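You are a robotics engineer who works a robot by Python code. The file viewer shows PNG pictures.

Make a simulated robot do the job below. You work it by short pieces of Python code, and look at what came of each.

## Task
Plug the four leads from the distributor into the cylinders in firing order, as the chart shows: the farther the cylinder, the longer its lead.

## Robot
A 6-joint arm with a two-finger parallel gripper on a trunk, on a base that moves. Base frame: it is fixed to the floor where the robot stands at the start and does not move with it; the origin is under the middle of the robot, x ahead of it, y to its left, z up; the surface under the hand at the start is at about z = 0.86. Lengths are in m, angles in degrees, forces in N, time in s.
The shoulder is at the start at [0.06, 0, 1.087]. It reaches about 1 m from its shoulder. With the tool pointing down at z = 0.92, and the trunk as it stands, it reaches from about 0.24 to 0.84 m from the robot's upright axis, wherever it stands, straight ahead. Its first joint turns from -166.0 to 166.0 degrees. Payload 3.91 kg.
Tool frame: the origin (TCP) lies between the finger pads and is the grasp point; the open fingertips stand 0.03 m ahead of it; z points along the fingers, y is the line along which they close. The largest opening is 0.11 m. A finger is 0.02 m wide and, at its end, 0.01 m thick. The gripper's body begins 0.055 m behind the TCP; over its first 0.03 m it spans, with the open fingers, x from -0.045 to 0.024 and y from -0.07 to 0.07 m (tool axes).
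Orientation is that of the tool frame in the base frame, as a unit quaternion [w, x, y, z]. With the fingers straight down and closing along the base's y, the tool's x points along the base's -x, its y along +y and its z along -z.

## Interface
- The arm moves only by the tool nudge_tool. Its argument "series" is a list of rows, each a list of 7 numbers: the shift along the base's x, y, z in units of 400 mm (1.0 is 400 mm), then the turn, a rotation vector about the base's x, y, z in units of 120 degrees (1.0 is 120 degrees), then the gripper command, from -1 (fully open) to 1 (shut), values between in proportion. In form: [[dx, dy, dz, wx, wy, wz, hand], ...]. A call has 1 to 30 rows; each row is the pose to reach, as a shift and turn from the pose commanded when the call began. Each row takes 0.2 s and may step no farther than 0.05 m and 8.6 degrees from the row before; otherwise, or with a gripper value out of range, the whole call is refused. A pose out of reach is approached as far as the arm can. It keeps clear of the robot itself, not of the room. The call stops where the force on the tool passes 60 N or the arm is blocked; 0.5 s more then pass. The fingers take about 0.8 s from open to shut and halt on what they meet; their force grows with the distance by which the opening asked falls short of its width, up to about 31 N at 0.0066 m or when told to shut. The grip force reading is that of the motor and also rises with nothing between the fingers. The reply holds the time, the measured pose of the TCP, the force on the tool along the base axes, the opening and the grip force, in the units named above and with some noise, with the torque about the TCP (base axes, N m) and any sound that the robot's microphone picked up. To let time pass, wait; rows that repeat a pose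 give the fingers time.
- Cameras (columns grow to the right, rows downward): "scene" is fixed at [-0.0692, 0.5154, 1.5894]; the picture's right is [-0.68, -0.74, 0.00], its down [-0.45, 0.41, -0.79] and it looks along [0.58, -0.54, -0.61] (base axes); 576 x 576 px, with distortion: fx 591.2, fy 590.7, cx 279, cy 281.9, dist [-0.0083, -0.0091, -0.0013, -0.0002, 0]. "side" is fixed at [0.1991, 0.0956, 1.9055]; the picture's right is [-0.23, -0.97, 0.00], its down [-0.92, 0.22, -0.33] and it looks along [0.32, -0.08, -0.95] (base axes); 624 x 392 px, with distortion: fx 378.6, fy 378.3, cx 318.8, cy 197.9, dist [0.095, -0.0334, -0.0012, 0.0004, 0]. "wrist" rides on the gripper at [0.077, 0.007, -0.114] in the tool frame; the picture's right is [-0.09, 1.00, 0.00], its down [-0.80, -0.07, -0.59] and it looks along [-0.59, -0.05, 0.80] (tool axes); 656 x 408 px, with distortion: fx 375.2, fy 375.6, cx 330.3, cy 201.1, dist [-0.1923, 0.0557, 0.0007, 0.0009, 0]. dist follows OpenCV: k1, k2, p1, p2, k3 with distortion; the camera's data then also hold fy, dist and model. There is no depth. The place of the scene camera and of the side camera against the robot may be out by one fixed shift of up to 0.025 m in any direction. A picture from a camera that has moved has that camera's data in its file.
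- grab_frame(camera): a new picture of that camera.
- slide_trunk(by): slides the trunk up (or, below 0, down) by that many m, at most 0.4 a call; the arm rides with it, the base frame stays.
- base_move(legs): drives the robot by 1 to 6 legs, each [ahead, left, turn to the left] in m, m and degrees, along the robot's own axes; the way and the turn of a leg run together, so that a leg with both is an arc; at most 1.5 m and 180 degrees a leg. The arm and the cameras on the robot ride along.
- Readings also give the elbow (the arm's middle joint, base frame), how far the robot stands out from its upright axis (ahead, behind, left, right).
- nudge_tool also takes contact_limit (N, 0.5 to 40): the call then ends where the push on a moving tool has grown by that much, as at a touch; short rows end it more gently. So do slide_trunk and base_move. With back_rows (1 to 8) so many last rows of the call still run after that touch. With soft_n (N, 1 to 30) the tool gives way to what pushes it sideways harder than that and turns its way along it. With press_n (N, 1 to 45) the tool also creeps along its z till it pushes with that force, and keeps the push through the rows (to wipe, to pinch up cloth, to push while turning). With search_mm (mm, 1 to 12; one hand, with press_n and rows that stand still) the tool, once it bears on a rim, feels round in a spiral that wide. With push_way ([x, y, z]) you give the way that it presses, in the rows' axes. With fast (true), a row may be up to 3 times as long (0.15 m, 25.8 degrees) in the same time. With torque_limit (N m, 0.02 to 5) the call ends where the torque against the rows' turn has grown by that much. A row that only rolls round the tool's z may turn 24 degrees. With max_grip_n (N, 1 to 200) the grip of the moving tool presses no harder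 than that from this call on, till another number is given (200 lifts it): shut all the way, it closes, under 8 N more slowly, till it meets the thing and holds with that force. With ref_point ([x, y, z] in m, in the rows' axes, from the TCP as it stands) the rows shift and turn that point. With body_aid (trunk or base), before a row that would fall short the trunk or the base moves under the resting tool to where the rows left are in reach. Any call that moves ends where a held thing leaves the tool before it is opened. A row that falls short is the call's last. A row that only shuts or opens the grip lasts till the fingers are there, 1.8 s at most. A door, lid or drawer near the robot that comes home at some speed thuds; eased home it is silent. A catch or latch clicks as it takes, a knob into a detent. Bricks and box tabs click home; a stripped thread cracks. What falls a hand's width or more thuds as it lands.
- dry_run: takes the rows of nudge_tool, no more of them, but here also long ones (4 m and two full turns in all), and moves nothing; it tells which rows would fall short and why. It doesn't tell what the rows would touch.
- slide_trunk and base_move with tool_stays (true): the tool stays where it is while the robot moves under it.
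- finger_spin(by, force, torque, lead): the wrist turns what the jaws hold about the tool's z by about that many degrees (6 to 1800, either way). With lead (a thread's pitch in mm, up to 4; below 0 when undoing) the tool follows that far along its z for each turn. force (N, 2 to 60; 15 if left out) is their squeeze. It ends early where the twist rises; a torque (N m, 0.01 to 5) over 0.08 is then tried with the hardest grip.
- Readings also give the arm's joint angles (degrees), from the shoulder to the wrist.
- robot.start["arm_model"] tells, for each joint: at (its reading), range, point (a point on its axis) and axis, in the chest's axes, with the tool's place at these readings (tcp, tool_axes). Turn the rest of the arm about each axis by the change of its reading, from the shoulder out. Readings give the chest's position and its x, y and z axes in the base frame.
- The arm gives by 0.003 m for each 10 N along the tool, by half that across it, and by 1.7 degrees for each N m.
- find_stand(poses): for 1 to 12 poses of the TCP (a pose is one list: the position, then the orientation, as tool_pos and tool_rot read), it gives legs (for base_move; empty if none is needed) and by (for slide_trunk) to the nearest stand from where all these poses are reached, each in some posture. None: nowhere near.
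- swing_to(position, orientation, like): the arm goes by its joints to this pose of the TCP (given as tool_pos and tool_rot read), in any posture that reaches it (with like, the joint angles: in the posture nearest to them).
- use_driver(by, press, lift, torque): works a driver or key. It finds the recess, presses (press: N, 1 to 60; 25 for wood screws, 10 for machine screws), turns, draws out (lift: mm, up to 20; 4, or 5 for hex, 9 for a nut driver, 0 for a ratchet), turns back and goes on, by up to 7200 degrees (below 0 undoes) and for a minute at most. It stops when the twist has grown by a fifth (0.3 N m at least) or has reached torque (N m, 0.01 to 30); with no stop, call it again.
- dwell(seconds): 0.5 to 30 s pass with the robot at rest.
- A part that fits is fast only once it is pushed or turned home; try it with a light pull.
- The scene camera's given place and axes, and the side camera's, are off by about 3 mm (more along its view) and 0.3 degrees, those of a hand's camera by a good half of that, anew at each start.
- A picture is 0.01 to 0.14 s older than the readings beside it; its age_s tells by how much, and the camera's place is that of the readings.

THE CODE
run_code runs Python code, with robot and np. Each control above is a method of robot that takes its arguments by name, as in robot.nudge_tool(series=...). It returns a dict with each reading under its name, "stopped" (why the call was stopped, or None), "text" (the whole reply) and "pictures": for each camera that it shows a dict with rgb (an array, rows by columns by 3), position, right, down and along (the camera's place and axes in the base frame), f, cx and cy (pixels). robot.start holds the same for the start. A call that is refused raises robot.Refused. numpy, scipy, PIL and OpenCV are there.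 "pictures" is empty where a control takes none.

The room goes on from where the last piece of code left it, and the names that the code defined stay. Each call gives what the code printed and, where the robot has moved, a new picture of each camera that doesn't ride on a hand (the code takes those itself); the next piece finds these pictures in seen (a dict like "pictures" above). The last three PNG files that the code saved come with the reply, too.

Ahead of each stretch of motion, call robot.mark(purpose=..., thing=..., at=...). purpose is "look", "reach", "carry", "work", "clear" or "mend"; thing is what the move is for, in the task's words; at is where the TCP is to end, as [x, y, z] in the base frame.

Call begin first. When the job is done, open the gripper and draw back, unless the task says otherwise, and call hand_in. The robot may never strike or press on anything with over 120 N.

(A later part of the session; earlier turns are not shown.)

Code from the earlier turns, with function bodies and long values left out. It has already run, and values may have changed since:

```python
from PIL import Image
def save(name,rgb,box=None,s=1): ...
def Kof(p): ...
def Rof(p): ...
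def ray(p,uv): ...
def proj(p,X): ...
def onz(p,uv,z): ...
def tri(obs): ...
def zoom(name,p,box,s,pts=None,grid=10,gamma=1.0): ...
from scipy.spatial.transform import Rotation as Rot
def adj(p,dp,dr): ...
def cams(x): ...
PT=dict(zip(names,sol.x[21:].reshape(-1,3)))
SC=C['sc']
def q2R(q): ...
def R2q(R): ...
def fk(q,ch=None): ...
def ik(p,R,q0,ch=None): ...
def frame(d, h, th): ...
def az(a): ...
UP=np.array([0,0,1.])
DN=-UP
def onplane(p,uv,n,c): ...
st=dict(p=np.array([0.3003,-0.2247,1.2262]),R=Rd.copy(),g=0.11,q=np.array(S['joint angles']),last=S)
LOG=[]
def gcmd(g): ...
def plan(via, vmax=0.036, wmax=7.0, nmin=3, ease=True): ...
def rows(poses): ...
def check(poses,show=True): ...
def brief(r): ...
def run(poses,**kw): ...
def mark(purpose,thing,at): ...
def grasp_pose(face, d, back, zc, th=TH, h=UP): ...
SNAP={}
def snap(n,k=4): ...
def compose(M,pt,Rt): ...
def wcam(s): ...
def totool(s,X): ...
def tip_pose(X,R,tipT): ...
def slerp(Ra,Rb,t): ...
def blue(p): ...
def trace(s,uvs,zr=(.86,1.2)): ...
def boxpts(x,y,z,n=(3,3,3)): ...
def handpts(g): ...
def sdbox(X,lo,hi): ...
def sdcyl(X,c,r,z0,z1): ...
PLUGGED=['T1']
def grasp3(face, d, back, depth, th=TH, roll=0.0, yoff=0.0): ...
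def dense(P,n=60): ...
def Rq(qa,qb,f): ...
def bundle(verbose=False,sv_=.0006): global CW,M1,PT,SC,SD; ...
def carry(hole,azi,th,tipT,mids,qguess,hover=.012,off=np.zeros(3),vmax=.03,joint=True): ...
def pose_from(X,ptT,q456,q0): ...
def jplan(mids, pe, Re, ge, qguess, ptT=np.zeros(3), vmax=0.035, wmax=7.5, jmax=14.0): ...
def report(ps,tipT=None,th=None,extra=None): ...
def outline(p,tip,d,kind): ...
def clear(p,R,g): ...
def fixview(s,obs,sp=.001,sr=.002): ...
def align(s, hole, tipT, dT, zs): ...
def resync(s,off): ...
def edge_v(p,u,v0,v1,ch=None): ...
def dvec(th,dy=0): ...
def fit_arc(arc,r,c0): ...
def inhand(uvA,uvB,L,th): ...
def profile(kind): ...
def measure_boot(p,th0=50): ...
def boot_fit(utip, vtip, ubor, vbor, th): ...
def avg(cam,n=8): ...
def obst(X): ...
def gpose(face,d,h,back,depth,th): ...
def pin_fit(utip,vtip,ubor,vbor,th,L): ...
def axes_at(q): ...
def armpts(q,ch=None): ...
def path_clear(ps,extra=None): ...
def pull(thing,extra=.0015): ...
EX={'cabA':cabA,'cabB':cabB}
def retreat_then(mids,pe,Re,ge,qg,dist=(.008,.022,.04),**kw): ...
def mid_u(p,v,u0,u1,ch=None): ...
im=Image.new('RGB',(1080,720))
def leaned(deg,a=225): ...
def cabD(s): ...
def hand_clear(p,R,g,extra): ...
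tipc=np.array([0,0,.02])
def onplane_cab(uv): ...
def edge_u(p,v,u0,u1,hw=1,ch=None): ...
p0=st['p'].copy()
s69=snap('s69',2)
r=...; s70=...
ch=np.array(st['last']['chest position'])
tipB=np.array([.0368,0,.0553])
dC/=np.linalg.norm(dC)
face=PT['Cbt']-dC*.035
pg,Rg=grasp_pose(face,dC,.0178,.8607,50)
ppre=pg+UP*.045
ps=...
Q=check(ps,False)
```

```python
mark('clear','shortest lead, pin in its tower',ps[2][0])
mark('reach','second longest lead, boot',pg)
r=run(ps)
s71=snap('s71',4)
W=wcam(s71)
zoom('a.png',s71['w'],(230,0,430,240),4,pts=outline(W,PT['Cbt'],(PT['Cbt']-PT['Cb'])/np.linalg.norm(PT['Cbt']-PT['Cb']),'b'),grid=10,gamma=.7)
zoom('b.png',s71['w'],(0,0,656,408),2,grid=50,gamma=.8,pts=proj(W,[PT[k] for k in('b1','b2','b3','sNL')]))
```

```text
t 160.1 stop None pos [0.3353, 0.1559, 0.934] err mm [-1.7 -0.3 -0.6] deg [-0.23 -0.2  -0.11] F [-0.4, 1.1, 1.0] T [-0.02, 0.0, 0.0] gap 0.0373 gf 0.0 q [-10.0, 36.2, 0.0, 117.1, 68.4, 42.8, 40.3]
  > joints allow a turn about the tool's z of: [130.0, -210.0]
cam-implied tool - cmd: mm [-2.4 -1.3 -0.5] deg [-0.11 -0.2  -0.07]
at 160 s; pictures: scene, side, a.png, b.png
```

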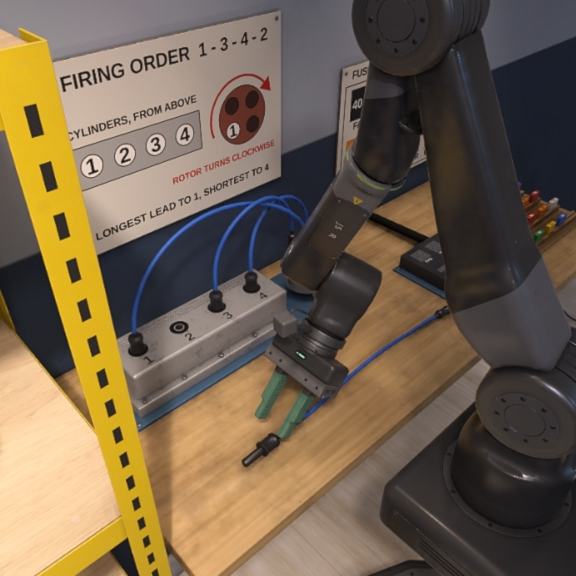

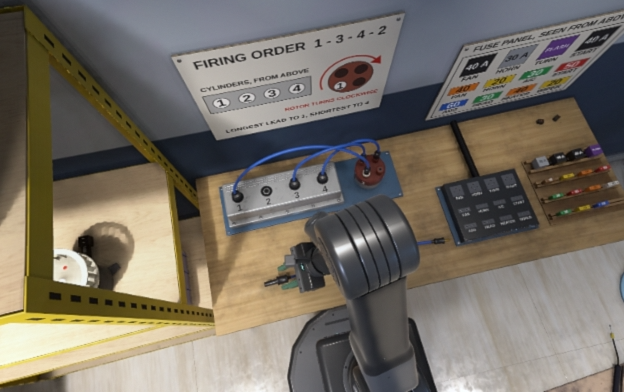

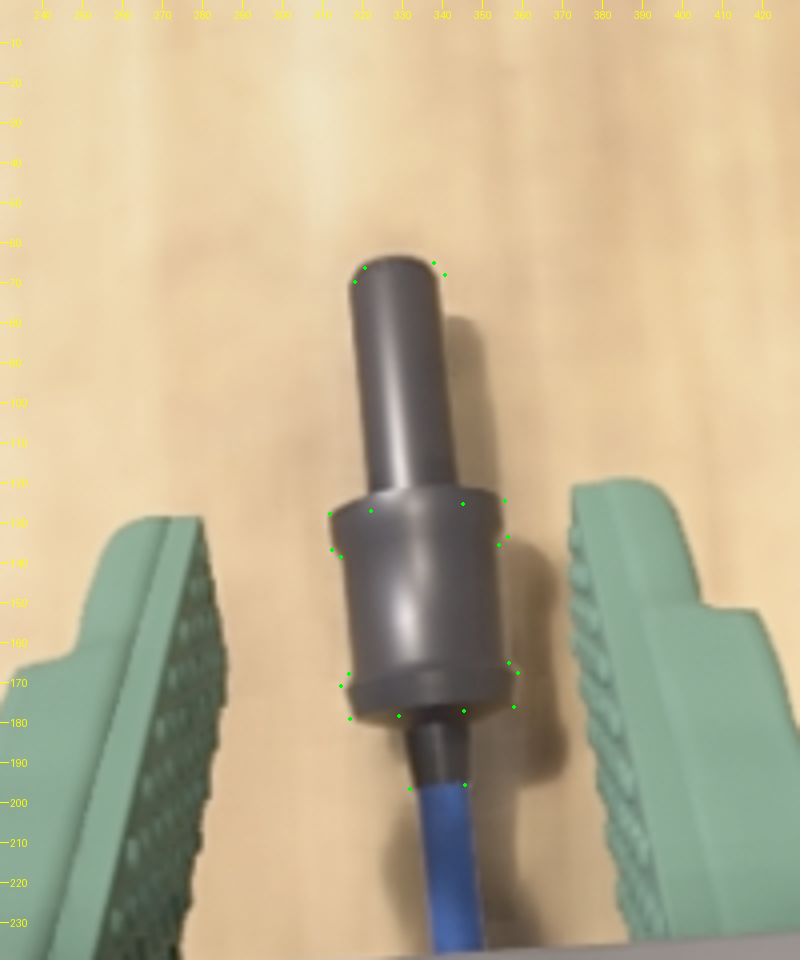

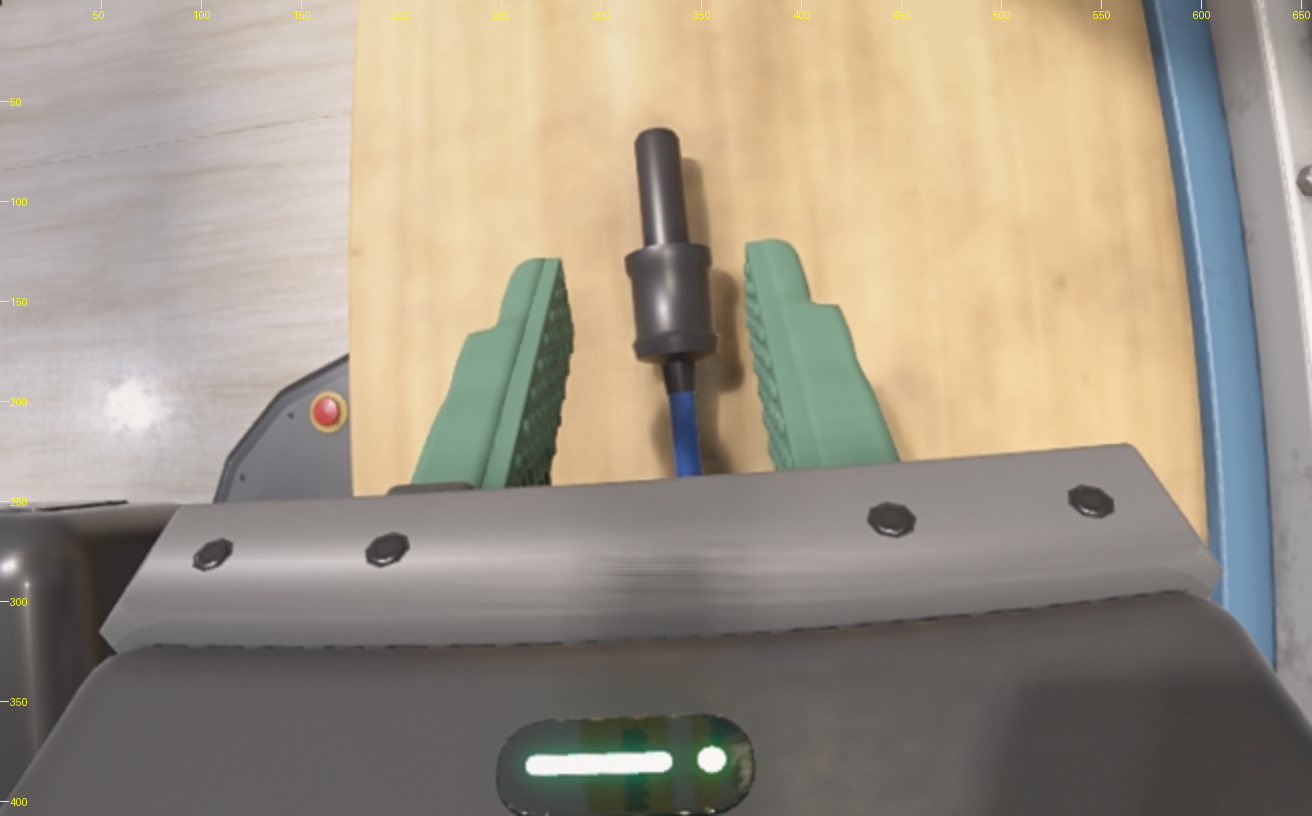

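```python
dC=np.array([-.034,1,0]);dC/=np.linalg.norm(dC);face=PT['Cbt']+[-.0006,0,0]-dC*.035
pg,Rg=grasp_pose(face,dC,.0178,.8607,50)
off=np.array([-.0022,-.001,-.0005]);pc=pg-off;print(pg,pc)
Rc=Rot.from_rotvec(np.radians([.15,.2,.1])).as_matrix()@Rg
ps=[(pc+UP*z-dC*y,Rc,.035) for z,y in((.037,.004),(.026,.002),(.015,.0007),(.007,0),(.0025,0),(0,0))]
mark('reach','second longest lead, boot',pg)
r=run(ps,contact_limit=4)
s72=snap('s72',2)
print(boot_fit.__name__, totool(s72,face+dC*.035))
zoom('a.png',s72['w'],(230,0,430,240),4,grid=10,gamma=.7)
```

```text
[0.3374 0.1622 0.8896] [0.3396 0.1632 0.8901]
t 162.9 stop stopped in row 6: the force on the tool changed by as much as was asked; the commanded pose now lies on the row's line, as far along as the tool got pos [0.3401, 0.1622, 0.8884] err mm [ 0.5 -1.  -1.7] deg [ 0.05  0.11 -0.04] F [0.9, 1.5, 1.9] T [0.09, -0.04, 0.02] gap 0.0352 gf 0.4 q [-9.6, 45.5, 0.0, 115.0, 74.7, 41.6, 30.0]
  > joints allow a turn about the tool's z of: [140.0, -200.0]
  > stopped in row 6: the force on the tool changed by as much as was asked; the commanded pose now lies on the row's line, as far along as the tool got
cam-implied tool - cmd: mm [-1.4 -1.3 -0.1] deg [0.05 0.05 0.03]
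boot_fit [ 0.0382 -0.0006  0.0551]
at 163 s; pictures: scene, side, a.png
```

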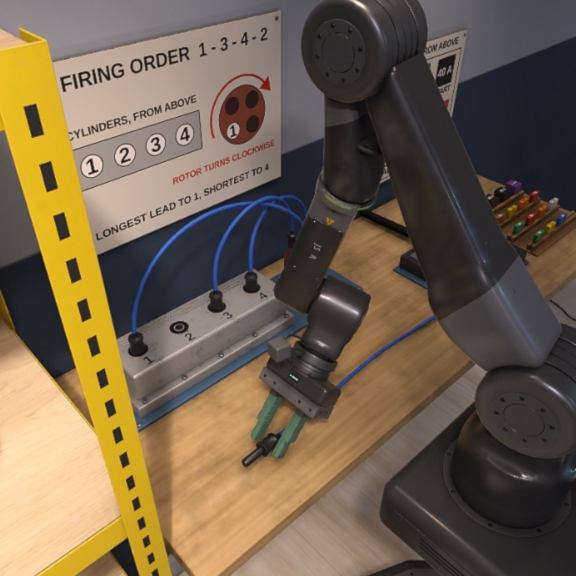

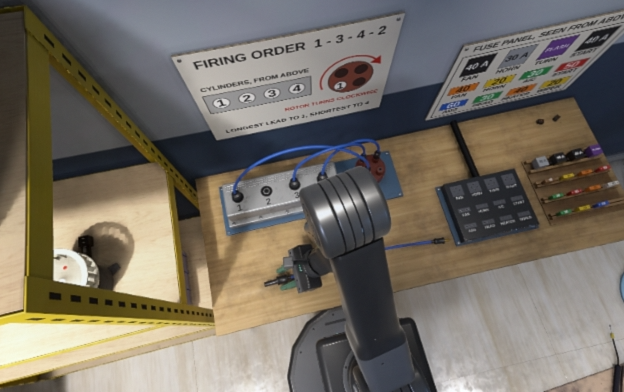

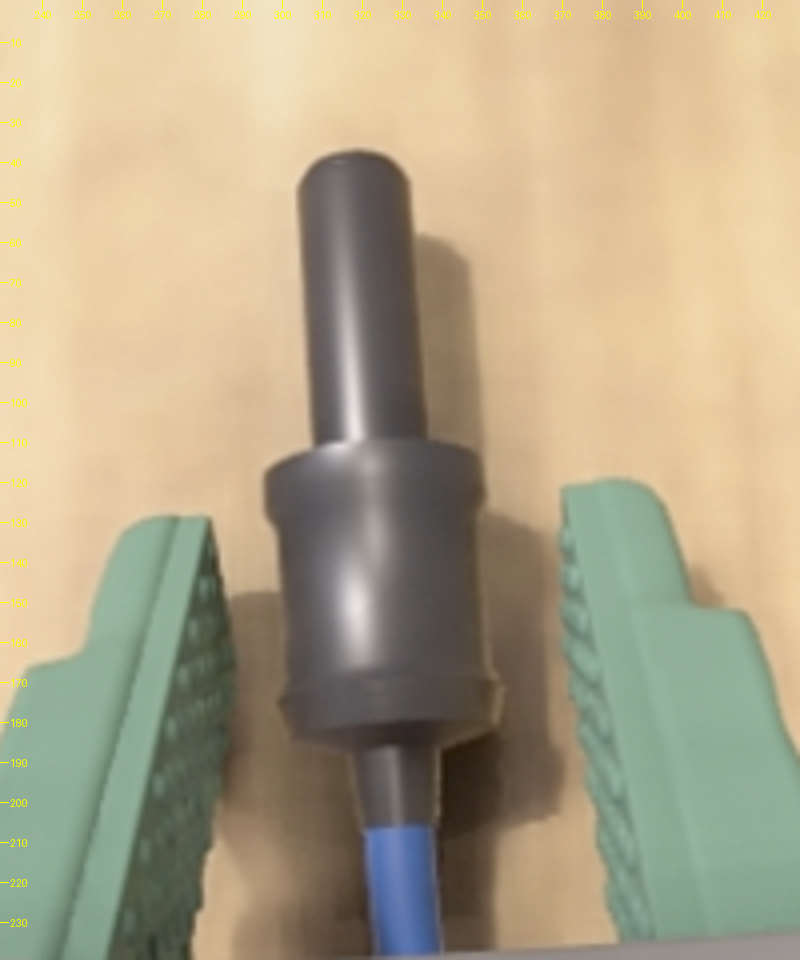

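```python
r=run([(st['p']+UP*.0002,st['R'],0.)])
s73=snap('s73',4)
zoom('a.png',s73['w'],(270,20,390,230),5,grid=10,gamma=.7)
w=s73['w']
print(mid_u(w,52,298,342),edge_v(w,319,30,45),mid_u(w,212,316,346),edge_v(w,329,198,214))
```

```text
t 163.7 stop None pos [0.3397, 0.1622, 0.8888] err mm [ 0.1 -1.  -1.5] deg [ 0.04  0.16 -0.19] F [0.7, -0.9, 0.2] T [0.0, -0.04, -0.02] gap 0.0223 gf 30.8 q [-9.6, 45.4, 0.0, 115.1, 74.6, 41.6, 30.2]
  > joints allow a turn about the tool's z of: [140.0, -200.0]
cam-implied tool - cmd: mm [-1.9 -1.3 -0.1] deg [0.01 0.11 0.03]
321.05000000000524 36.600000000000094 332.00000000000364 205.59999999999957
at 164 s; pictures: scene, side, a.png
```

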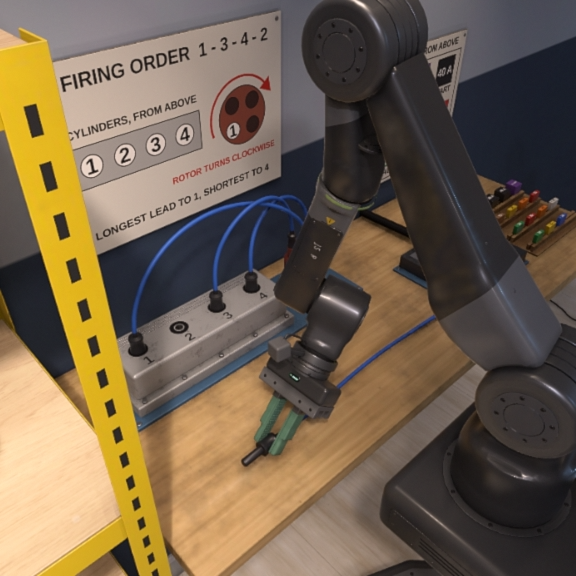

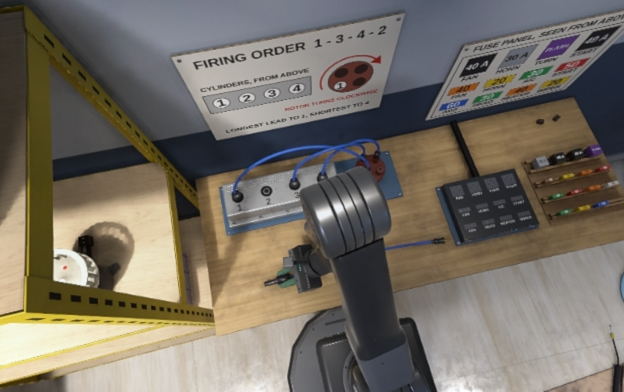

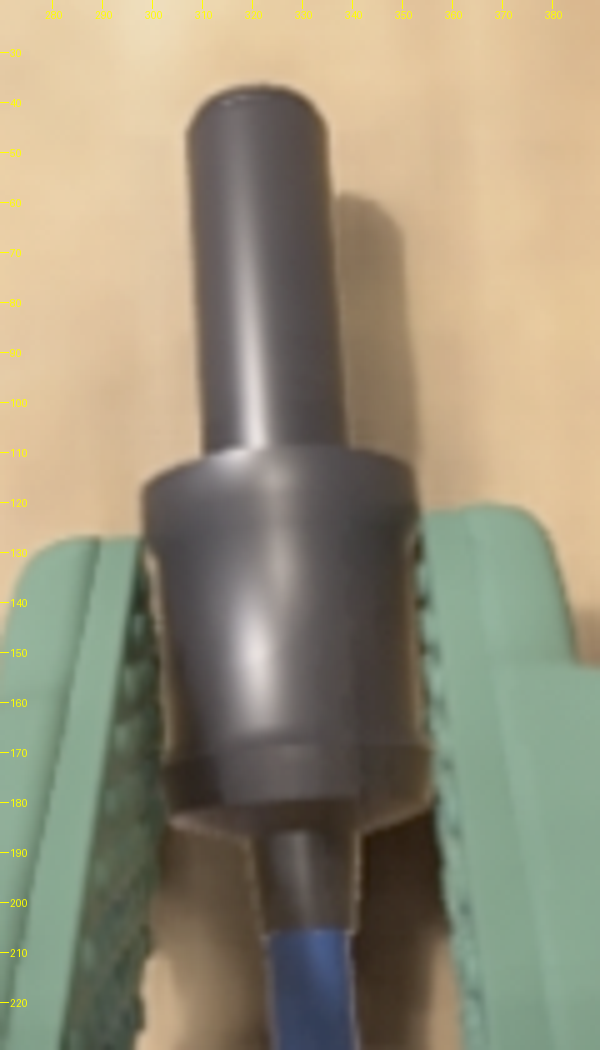

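```python
for i,l in enumerate(LOG):
    if l[2]['gripper_force']>20 and (i==0 or LOG[i-1][2]['gripper_force']<20): print(i,l[0].round(4),l[2]['tool_pos'],l[2]['finger_gap'],l[2]['time'],'next gap',LOG[min(i+1,len(LOG)-1)][2]['finger_gap'])
ims=[]
for k,s in SNAP.items():
    g=s['r']['finger_gap']
    if s['r']['gripper_force']>20 and .0195<g<.025 and s['p'][2]<.9:
        print(k,g,s['r']['time']);ims.append(s['w']['rgb'][20:230,280:380])
im=Image.fromarray((255*(np.hstack(ims)/255.)**.7).astype(np.uint8));im.resize((im.width*3,im.height*3),Image.BICUBIC).save('a.png')
print(boot_fit(320.3,36.6,331.2,205.6,49.3),boot_fit(320.3,36.6,331.2,205.6,50))
```

```text
3 [ 0.4154 -0.2424  0.8892] [0.4158, -0.2409, 0.8897] 0.0151 9.3 next gap 0.0151
11 [0.4679 0.2586 0.8998] [0.4701, 0.2598, 0.8998] 0.0222 26.6 next gap 0.0
15 [0.4818 0.2477 0.9069] [0.4828, 0.2507, 0.9093] 0.0217 33.3 next gap 0.0209
29 [0.3796 0.2581 0.8896] [0.3798, 0.259, 0.8892] 0.0208 72.5 next gap 0.021
42 [ 0.4452 -0.1362  0.9076] [0.4471, -0.1354, 0.9087] 0.0157 99.3 next gap 0.0153
50 [0.2757 0.204  0.8891] [0.2773, 0.2054, 0.8894] 0.0213 116.2 next gap 0.0213
60 [ 0.655  -0.1687  0.9635] [0.6543, -0.1664, 0.9644] 0.0065 143.1 next gap 0.0065
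70 [0.3396 0.1632 0.8903] [0.3397, 0.1622, 0.8888] 0.0223 163.7 next gap 0.0223
Traceback (most recent call last):
  File "code127", line 6, in <module>
    g=s['r']['finger_gap']
      ~^^^^^
KeyError: 'r'
at 164 s; pictures: none, as the robot has not moved
```

```python
ims=[]
for k,s in SNAP.items():
    if 'r' not in s: print('no r',k);continue
    g=s['r']['finger_gap']
    if s['r']['gripper_force']>20 and .0195<g<.025 and s['p'][2]<.92:
        print(k,g,s['r']['time'],s['r']['contact_force']);ims.append(s['w']['rgb'][10:240,280:380])
im=Image.fromarray((255*(np.hstack(ims)/255.)**.7).astype(np.uint8));im.resize((im.width*3,im.height*3),Image.BICUBIC).save('a.png')
print(boot_fit(320.3,36.6,331.2,205.6,49.3),boot_fit(320.3,36.6,331.2,205.6,50))
for i in list(range(9,18))+[28,29,30,49,50,51,69,70]: print(i,LOG[i][2]['time'],LOG[i][2]['finger_gap'],LOG[i][2]['gripper_force'],LOG[i][2]['contact_force'],LOG[i][2]['stopped'])
```

```text
no r w0
s10 0.0222 26.6 [0.1, 0.1, -1.0]
s14 0.0217 33.3 [-0.1, -0.1, 1.2]
s28 0.0208 72.5 [0.4, -0.8, 2.9]
s46 0.0213 116.2 [1.1, -0.6, 3.4]
s73 0.0223 163.7 [0.7, -0.9, 0.2]
(array([ 0.0377, -0.0002,  0.0562]), array([ 0.7581, -0.0011,  0.6521])) (array([ 0.0377, -0.0002,  0.0563]), array([ 0.766 , -0.0006,  0.6428]))
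9 24.2 0.0381 0.0 [-0.6, 0.4, 0.3] None
10 25.9 0.0341 0.0 [-0.1, 1.0, 0.7] None
11 26.6 0.0222 31.0 [0.1, 0.1, -1.0] None
12 28.5 0.0 23.8 [-0.4, -1.1, -0.5] stopped in row 8: the held thing left the tool; the commanded pose is now the measured one
13 30.0 0.0329 0.0 [-0.6, -1.2, -0.6] None
14 32.6 0.0329 0.1 [-0.3, -0.6, 0.4] stopped in row 7: the force on the tool changed by as much as was asked; the commanded pose now lies on the row's line, as far along as the tool got
15 33.3 0.0217 30.5 [-0.1, -0.1, 1.2] None
16 35.5 0.0209 30.9 [0.9, 0.6, -0.5] None
17 38.2 0.0209 30.9 [0.6, -0.7, 0.3] None
28 71.6 0.0351 0.2 [0.1, -0.1, 2.7] None
29 72.5 0.0208 31.5 [0.4, -0.8, 2.9] None
30 77.7 0.021 30.9 [0.1, 0.1, -1.1] None
49 115.7 0.0348 0.5 [1.7, -0.8, 8.2] None
50 116.2 0.0213 31.1 [1.1, -0.6, 3.4] None
51 121.1 0.0213 31.0 [0.3, -0.2, -1.9] None
69 162.9 0.0352 0.4 [0.9, 1.5, 1.9] stopped in row 6: the force on the tool changed by as much as was asked; the commanded pose now lies on the row's line, as far along as the tool got
70 163.7 0.0223 30.8 [0.7, -0.9, 0.2] None
at 164 s; pictures: a.png
```

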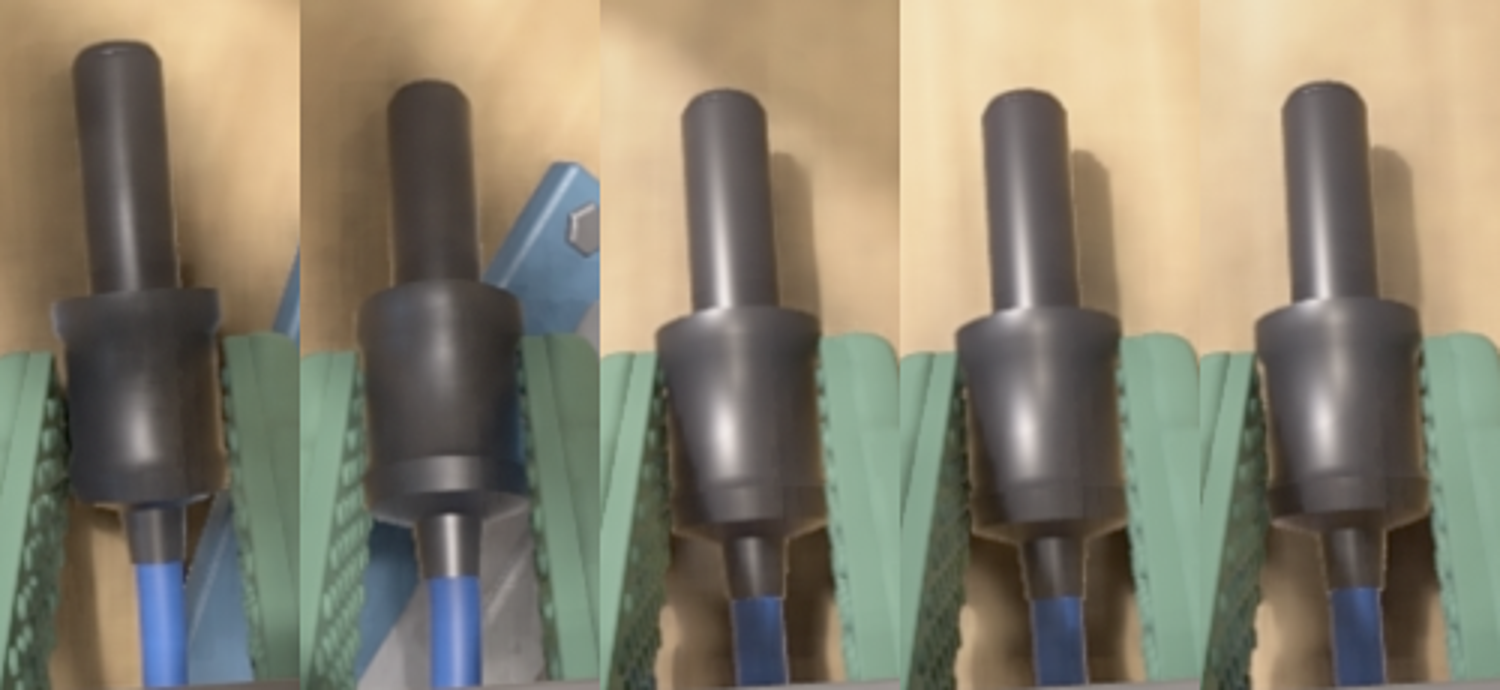

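```python
g=robot.grab_frame(camera='wrist');print({k:g[k] for k in g if k in('finger_gap','gripper_force','contact_force','time')})
tipT,dT=boot_fit(320.3,36.6,331.2,205.6,49.5)
Rh=frame(DN,az(170),49.5);ph=tip_pose(PT['C2']+UP*.009,Rh,tipT)
t0=st['p']+st['R']@tipT
ps=jplan([(t0+[.002,-.004,.022],0.,0.),(np.array([.375,.20,.935]),.25,0.),(np.array([.445,.175,.965]),.7,0.),(np.array([.52,.168,.972]),.96,0.)],ph,Rh,0.,[-26,36,0,116,-117,30,146],ptT=tipT,vmax=.03,wmax=7)
report(ps,tipT,49.5,EX)
B=np.array([p+R@(tipT-dT*.0728) for p,R,g in ps]);print(np.c_[B,np.linalg.norm(B-PT['Cp'],axis=1)][::2])
```

```text
{}
23 rows; q min [ -43.   24.    0.  109. -117.   30.   30.] max [ -9.  43.   0. 123.  75.  42. 146.] end [ -26.   36.    0.  116. -117.   30.  146.] max step [ 4.  4.  0.  3. 14.  1.  8.]
wrist min [0.3362 0.0243 1.0562] max [0.3992 0.2144 1.2167]
closest [('f:table', 10, 0), ('f:cabA', 30, 22), ('b:cabA', 33, 22), ('f:cover', 47, 22), ('f:plugC1', 49, 22), ('b:table', 51, 0), ('f:plugC3', 55, 22), ('f:cabB', 55, 22)]
[[   0.3376    0.2268    0.8814    0.0204   92.       -0.       75.       42.       30.    ]
 [   0.3476    0.2162    0.9122    0.0512   97.       -3.       65.       41.       36.    ]
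 [   0.3589    0.2088    0.9236    0.0626  107.      -11.       49.       40.       45.    ]
 [   0.37      0.2025    0.9317    0.0707  116.      -21.       33.       39.       55.    ]
 [   0.3826    0.1963    0.94      0.079   124.      -32.       17.       38.       65.    ]
 [   0.3952    0.1903    0.9476    0.0866  132.      -43.       -1.       37.       76.    ]
 [   0.409     0.1845    0.9545    0.0935  142.      -54.      -20.       36.       87.    ]
 [   0.4262    0.179     0.9607    0.0966  153.      -65.      -40.       35.      100.    ]
 [   0.452     0.1739    0.9662    0.0729  169.      -75.      -66.       33.      115.    ]
 [   0.4858    0.1696    0.9704    0.0444 -175.      -84.      -93.       32.      132.    ]
 [   0.5416    0.168     0.9667    0.0207 -174.      -89.     -114.       30.      144.    ]
 [   0.5682    0.168     0.9541    0.0081  164.      -90.     -117.       30.      146.    ]]
[[0.3399 0.154  0.8816 0.4   ]
 [0.3561 0.1441 0.9164 0.3928]
 [0.3792 0.1405 0.938  0.3939]
 [0.3994 0.1413 0.9578 0.401 ]
 [0.4172 0.1449 0.9781 0.4122]
 [0.4314 0.1507 0.9969 0.4257]
 [0.4427 0.1578 1.0132 0.4399]
 [0.4538 0.1651 1.0266 0.4536]
 [0.4699 0.1703 1.0367 0.466 ]
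 [0.4937 0.1703 1.0428 0.4753]
 [0.5423 0.1681 1.0395 0.49  ]
 [0.5682 0.168  1.0269 0.4971]]
at 164 s; pictures: none, as the robot has not moved
```

```python
mark('carry','second longest lead, boot to cylinder 2',ph)
r=run(ps)
s74=snap('s74',4)
W=wcam(s74)
zoom('a.png',s74['w'],(230,0,430,240),4,grid=10,gamma=.7,pts=proj(W,[PT['C2']]))
zoom('b.png',s74['sc'],(110,160,460,480),3,grid=20,gamma=.8)
```

```text
t 168.7 stop None pos [0.5517, 0.1728, 1.0189] err mm [ 1.4  1.5 -0.4] deg [ 0.24 -0.15  0.13] F [0.5, -0.3, 0.1] T [0.02, -0.01, 0.0] gap 0.0223 gf 31.2 q [-26.0, 35.7, 0.0, 115.7, -117.9, 30.2, 146.8]
  > joints allow a turn about the tool's z of: [20.0, -320.0]
cam-implied tool - cmd: mm [-1.5  1.1  0.3] deg [ 0.14 -0.14  0.19]
at 169 s; pictures: scene, side, a.png, b.png
```

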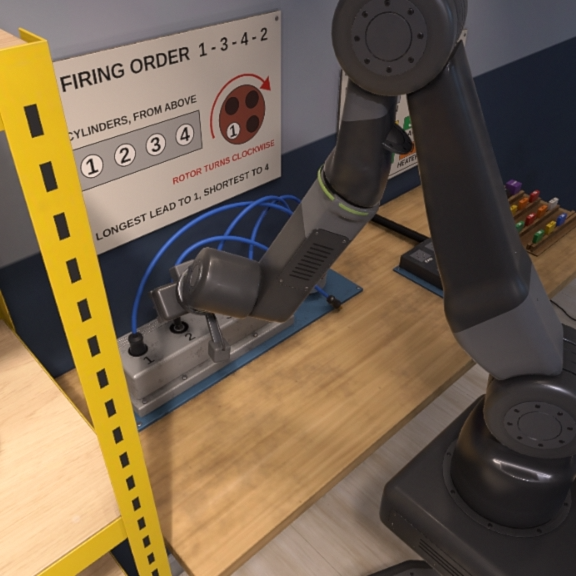

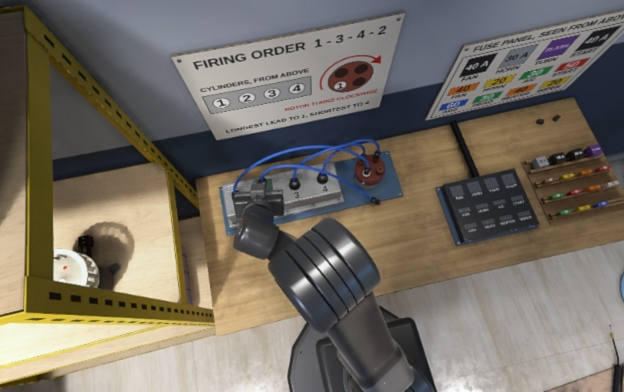

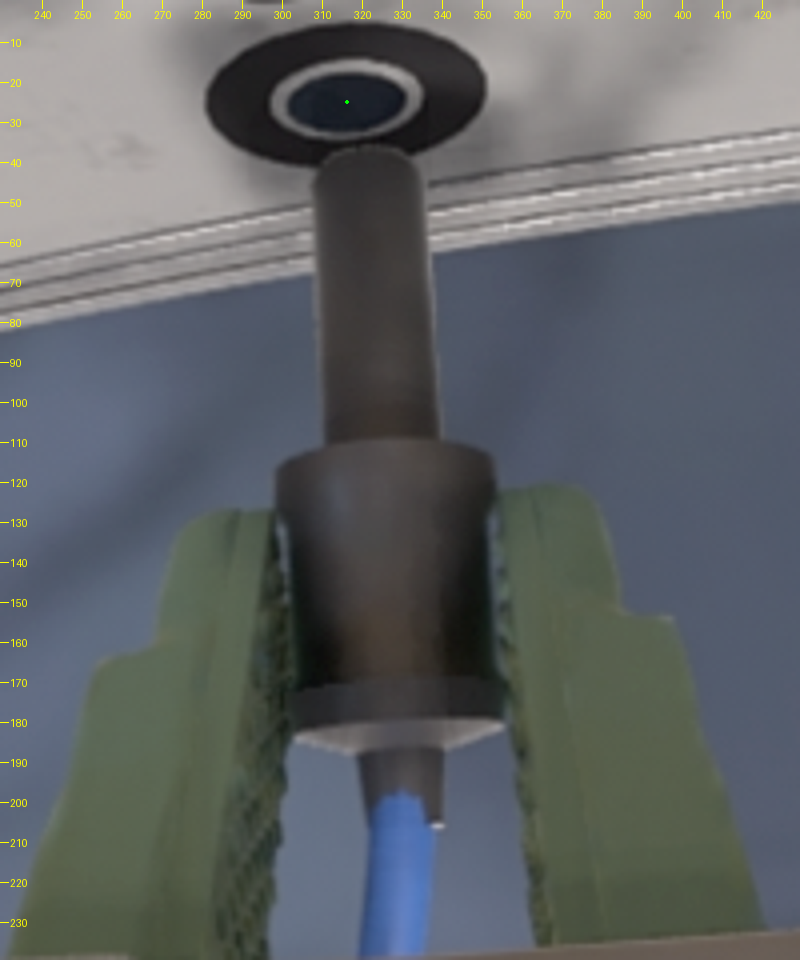

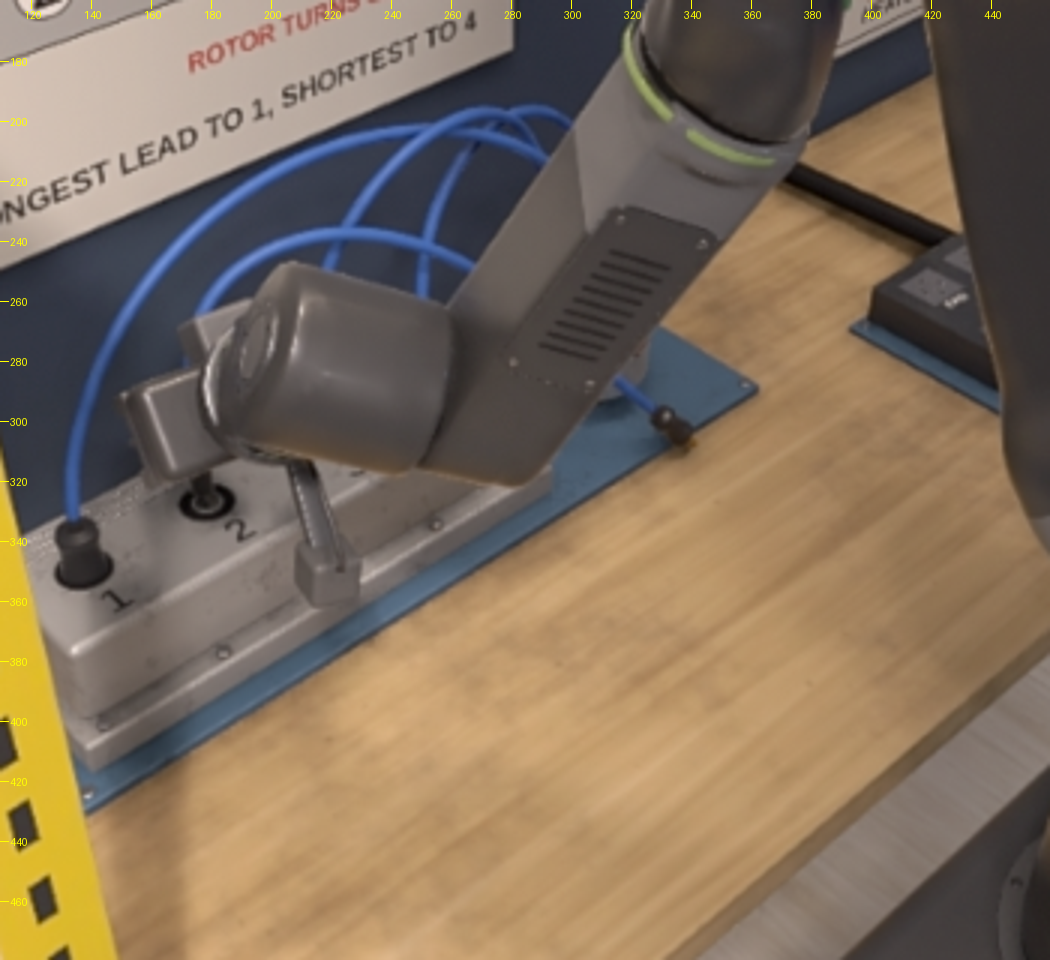

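```python
w=s74['w']
cu=mid_u(w,24,297,336);cv=(edge_v(w,316,15.5,20)+edge_v(w,316,30,33.5))/2
print('hole',cu,cv,edge_v(w,316,15.5,20),edge_v(w,316,30,33.5))
for nm,s in(('s73',s73),('s74',s74)):
    w=s['w'];print(nm,'tip',edge_v(w,321,32,41),'face',edge_v(w,324,104,113),'rear',edge_v(w,329,176,183),'mid',mid_u(w,70,300,344),mid_u(w,100,302,346),mid_u(w,192,314,346),
      'w',[round(edge_u(w,v,330,345)-edge_u(w,v,302,316),2) for v in(50,75,100)],round(edge_u(w,119,348,358)-edge_u(w,119,293,303),2))
f74=fixview(s74,{'C2':(cu,cv)})
s74['sc']=avg('scene',10)
a_=np.linspace(0,2*np.pi,24,endpoint=False);circ=np.c_[np.cos(a_),np.sin(a_),0*a_]
tipT,dT=boot_fit(321,35.6,330.3,205.6,50.3);print(tipT,dT)
tw=f74['pt']+f74['Rt']@tipT;dw=f74['Rt']@dT
zoom('a.png',s74['sc'],(160,305,197,340),24,grid=5,gamma=.7,pts=np.vstack([proj(SC,tw-dw*.002+circ[::2]*.0062),proj(SC,tw-dw*.012+circ[::2]*.0062),proj(SC,PT['C2']+circ*.0156)]))
```

```text
hole 314.40000000000396 25.000000000000014 17.499999999999993 32.500000000000036
s73 tip 36.500000000000064 face 112.49999999999952 rear 179.3999999999998 mid 322.100000000005 323.950000000005 331.1500000000039 w [np.float64(28.75), np.float64(28.25), np.float64(28.9)] 55.75
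s74 tip 33.700000000000024 face 109.3999999999997 rear 179.4999999999998 mid 322.9500000000052 324.4500000000051 329.8500000000036 w [np.float64(27.25), np.float64(27.55), np.float64(27.9)] 55.15
view fix mm [0.2 0.8 0.1] deg [ 0.01 -0.    0.  ] res [0.1 0. ]
[0.0383 0.0002 0.0557] [0.7694 0.01   0.6387]
at 169 s; pictures: a.png
```

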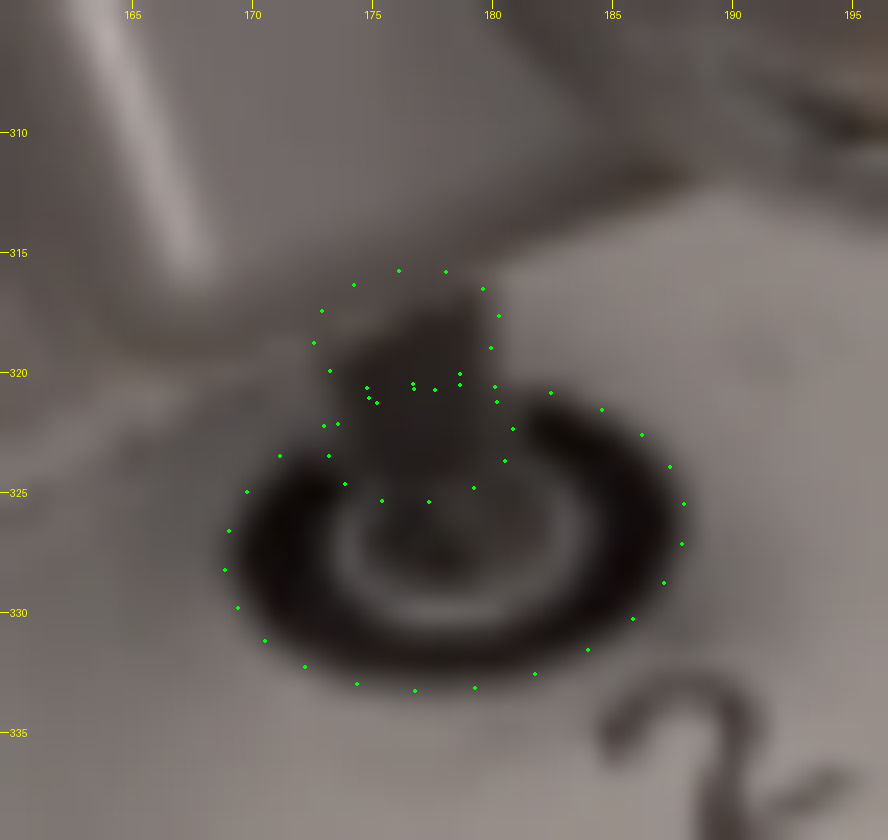

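```python
w=s74['w'];ul,ur=edge_u(w,25,299.5,305),edge_u(w,25,328,333);print(ul,ur)
f74=fixview(s74,{'C2':((ul+ur)/2,25.0)})
tipT,dT=boot_fit(321.2,35.6,330.5,205.6,50.3)
ps=align(f74,PT['C2'],tipT,dT,[.006,.0035,.001,-.002,-.005,-.008])
mark('carry','second longest lead, boot into cylinder 2',ps[-1][0])
r=run(ps,contact_limit=5)
s75=snap('s75',3)
zoom('a.png',s75['w'],(260,0,390,150),6,grid=10,gamma=.7)
```

```text
301.3500000000004 331.25000000000074
view fix mm [ 0. -0.  0.] deg [-0. -0. -0.] res [-0.  0.]
tip - hole mm [-2.   2.   9.3] lean deg [-0.8 -0.6  0. ]
t 170.4 stop stopped in row 6: the force on the tool changed by as much as was asked; the commanded pose now lies on the row's line, as far along as the tool got pos [0.5511, 0.1713, 1.007] err mm [-0.6  1.   5.2] deg [0.15 0.38 0.21] F [-1.8, 2.9, -0.4] T [0.14, 0.11, 0.0] gap 0.0223 gf 30.9 q [-25.7, 37.4, 0.0, 115.8, -120.4, 31.3, 148.8]
  > joints allow a turn about the tool's z of: [20.0, -320.0]
  > stopped in row 6: the force on the tool changed by as much as was asked; the commanded pose now lies on the row's line, as far along as the tool got
cam-implied tool - cmd: mm [-1.4  0.6  6.5] deg [0.2  0.3  0.27]
at 170 s; pictures: scene, side, a.png
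```

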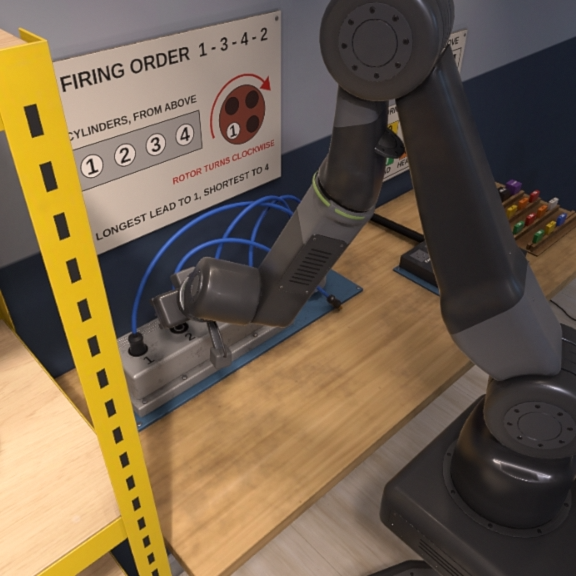

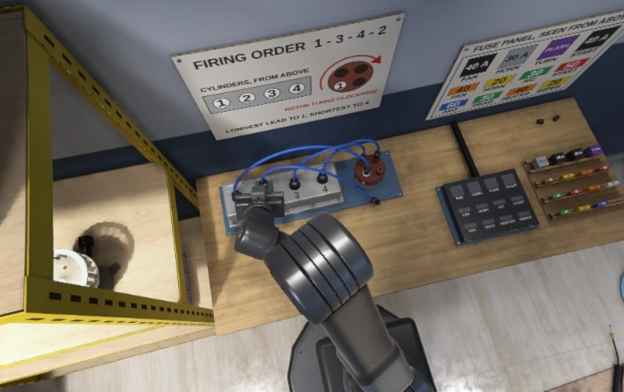

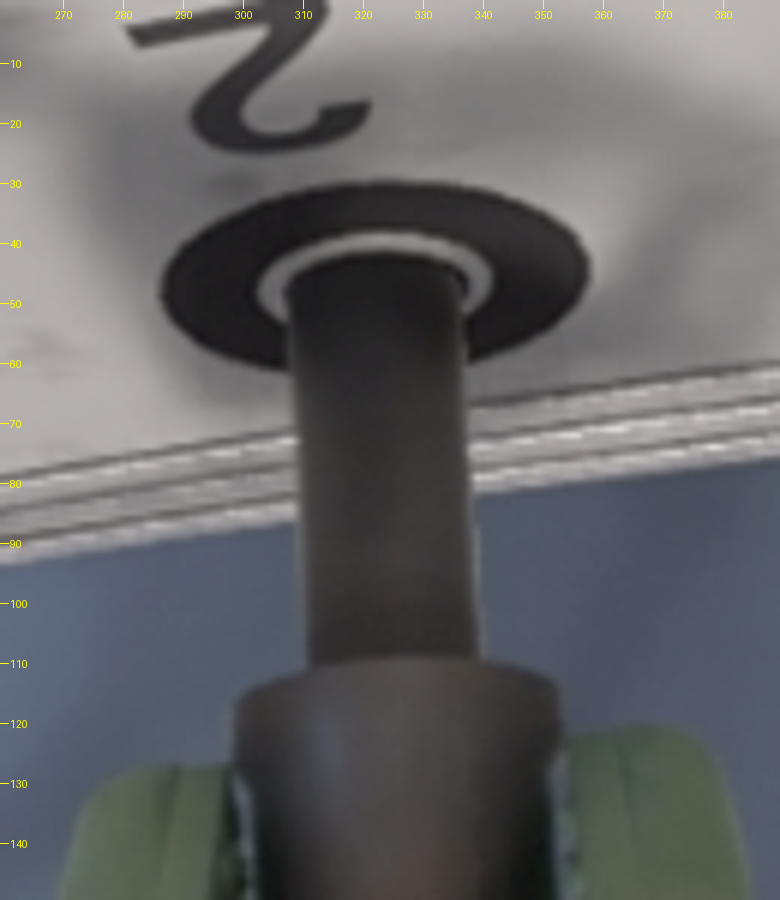

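```python
st['p']=st['p']+UP*.0058
dep=PT['C2'][2]-(s75['pt']+s75['Rt']@tipT)[2];print('depth',dep)
p0=st['p']+np.array([-.0004,.0007,0]);tot=.035-dep
zs=[.002,.006,.011,.016,.021,.026,tot-.002,tot+.002,tot+.0045,tot+.007,tot+.007]
ps=[(p0-UP*z,st['R'],0.) for z in zs]
mark('work','second longest lead, press the boot home in cylinder 2',p0-UP*tot)
r=run(ps,contact_limit=28)
s76=snap('s76',3)
zoom('a.png',s76['w'],(230,40,430,240),4,grid=10,gamma=.7)
```

```text
depth 0.0020381457498380717
t 172.8 stop None pos [0.5516, 0.1716, 0.9755] err mm [0.3 0.6 7.9] deg [ 0.   -0.74  0.07] F [-2.9, 0.5, 18.5] T [0.0, -0.02, 0.04] gap 0.0223 gf 31.1 q [-25.0, 42.4, 0.0, 115.7, -127.9, 34.7, 156.9]
  > joints allow a turn about the tool's z of: [10.0, -330.0]
  > heard: snap
cam-implied tool - cmd: mm [-2.6  1.2  6.7] deg [-0.05 -0.52  0.13]
at 173 s; pictures: scene, side, a.png
```

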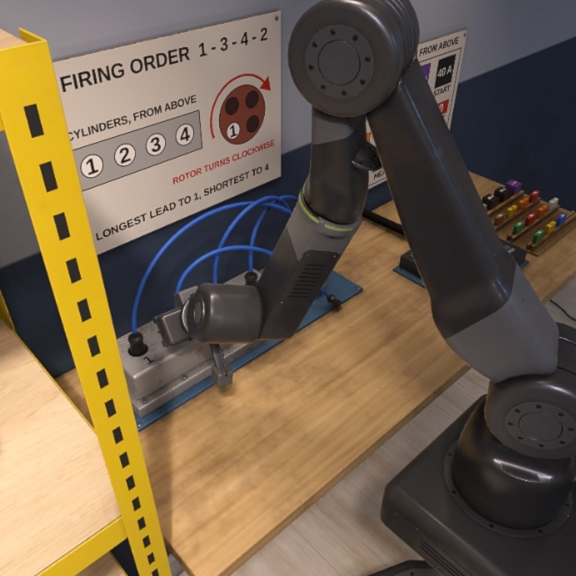

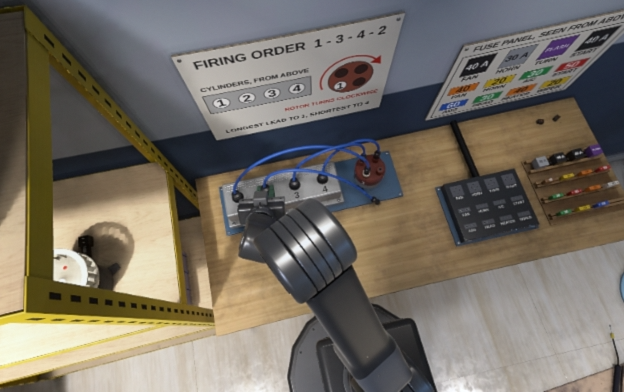

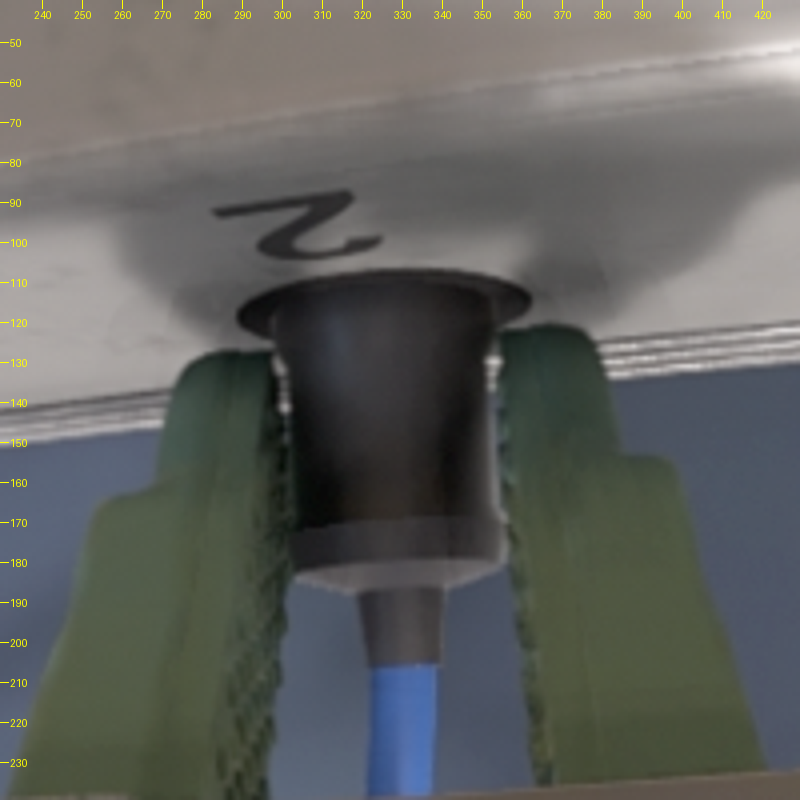

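```python
r=pull('second longest lead, boot',extra=.0018)
s77=snap('s77',2)
print('boot depth',PT['C2'][2]-(s77['pt']+s77['Rt']@tipT)[2],edge_v(s77['w'],326,102,111),edge_v(s76['w'],326,102,111))
mark('clear','second longest lead, boot in cylinder 2',st['p'])
r=run([(st['p']-UP*.0005,st['R'],0.),(st['p']-UP*.0005,st['R'],.034)])
PLUGGED.append('C2')
s78=snap('s78',6)
zoom('a.png',s78['sc'],(300,275,350,320),18,grid=5,gamma=.7)
zoom('b.png',s78['sd'],(335,178,390,212),18,grid=5,gamma=.7)
zoom('c.png',s78['w'],(0,0,656,408),2,grid=50,gamma=.7)
```

```text
t 173.5 stop None pos [0.5517, 0.1724, 0.9747] err mm [ 0.4  1.4 -1.2] deg [0.08 0.13 0.06] F [-4.0, -0.2, -1.8] T [0.04, 0.05, -0.04] gap 0.0223 gf 31.0 q [-25.0, 41.9, 0.0, 115.7, -126.9, 33.8, 155.8]
  > joints allow a turn about the tool's z of: [10.0, -330.0]
cam-implied tool - cmd: mm [-1.7  2.  -0.9] deg [-0.08  0.21  0.27]
boot depth 0.035234251089149016 105.79999999999978 106.59999999999974
t 174.7 stop None pos [0.5522, 0.1717, 0.976] err mm [0.9 0.7 0.6] deg [ 0.36 -0.15  0.21] F [0.4, 0.5, 0.2] T [0.03, 0.01, 0.0] gap 0.0341 gf 0.1 q [-24.7, 42.0, 0.0, 115.8, -128.0, 33.8, 156.8]
  > joints allow a turn about the tool's z of: [10.0, -330.0]
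cam-implied tool - cmd: mm [-1.2 -0.2 -0.3] deg [0.22 0.   0.02]
at 175 s; pictures: scene, side, a.png, b.png, c.png
```

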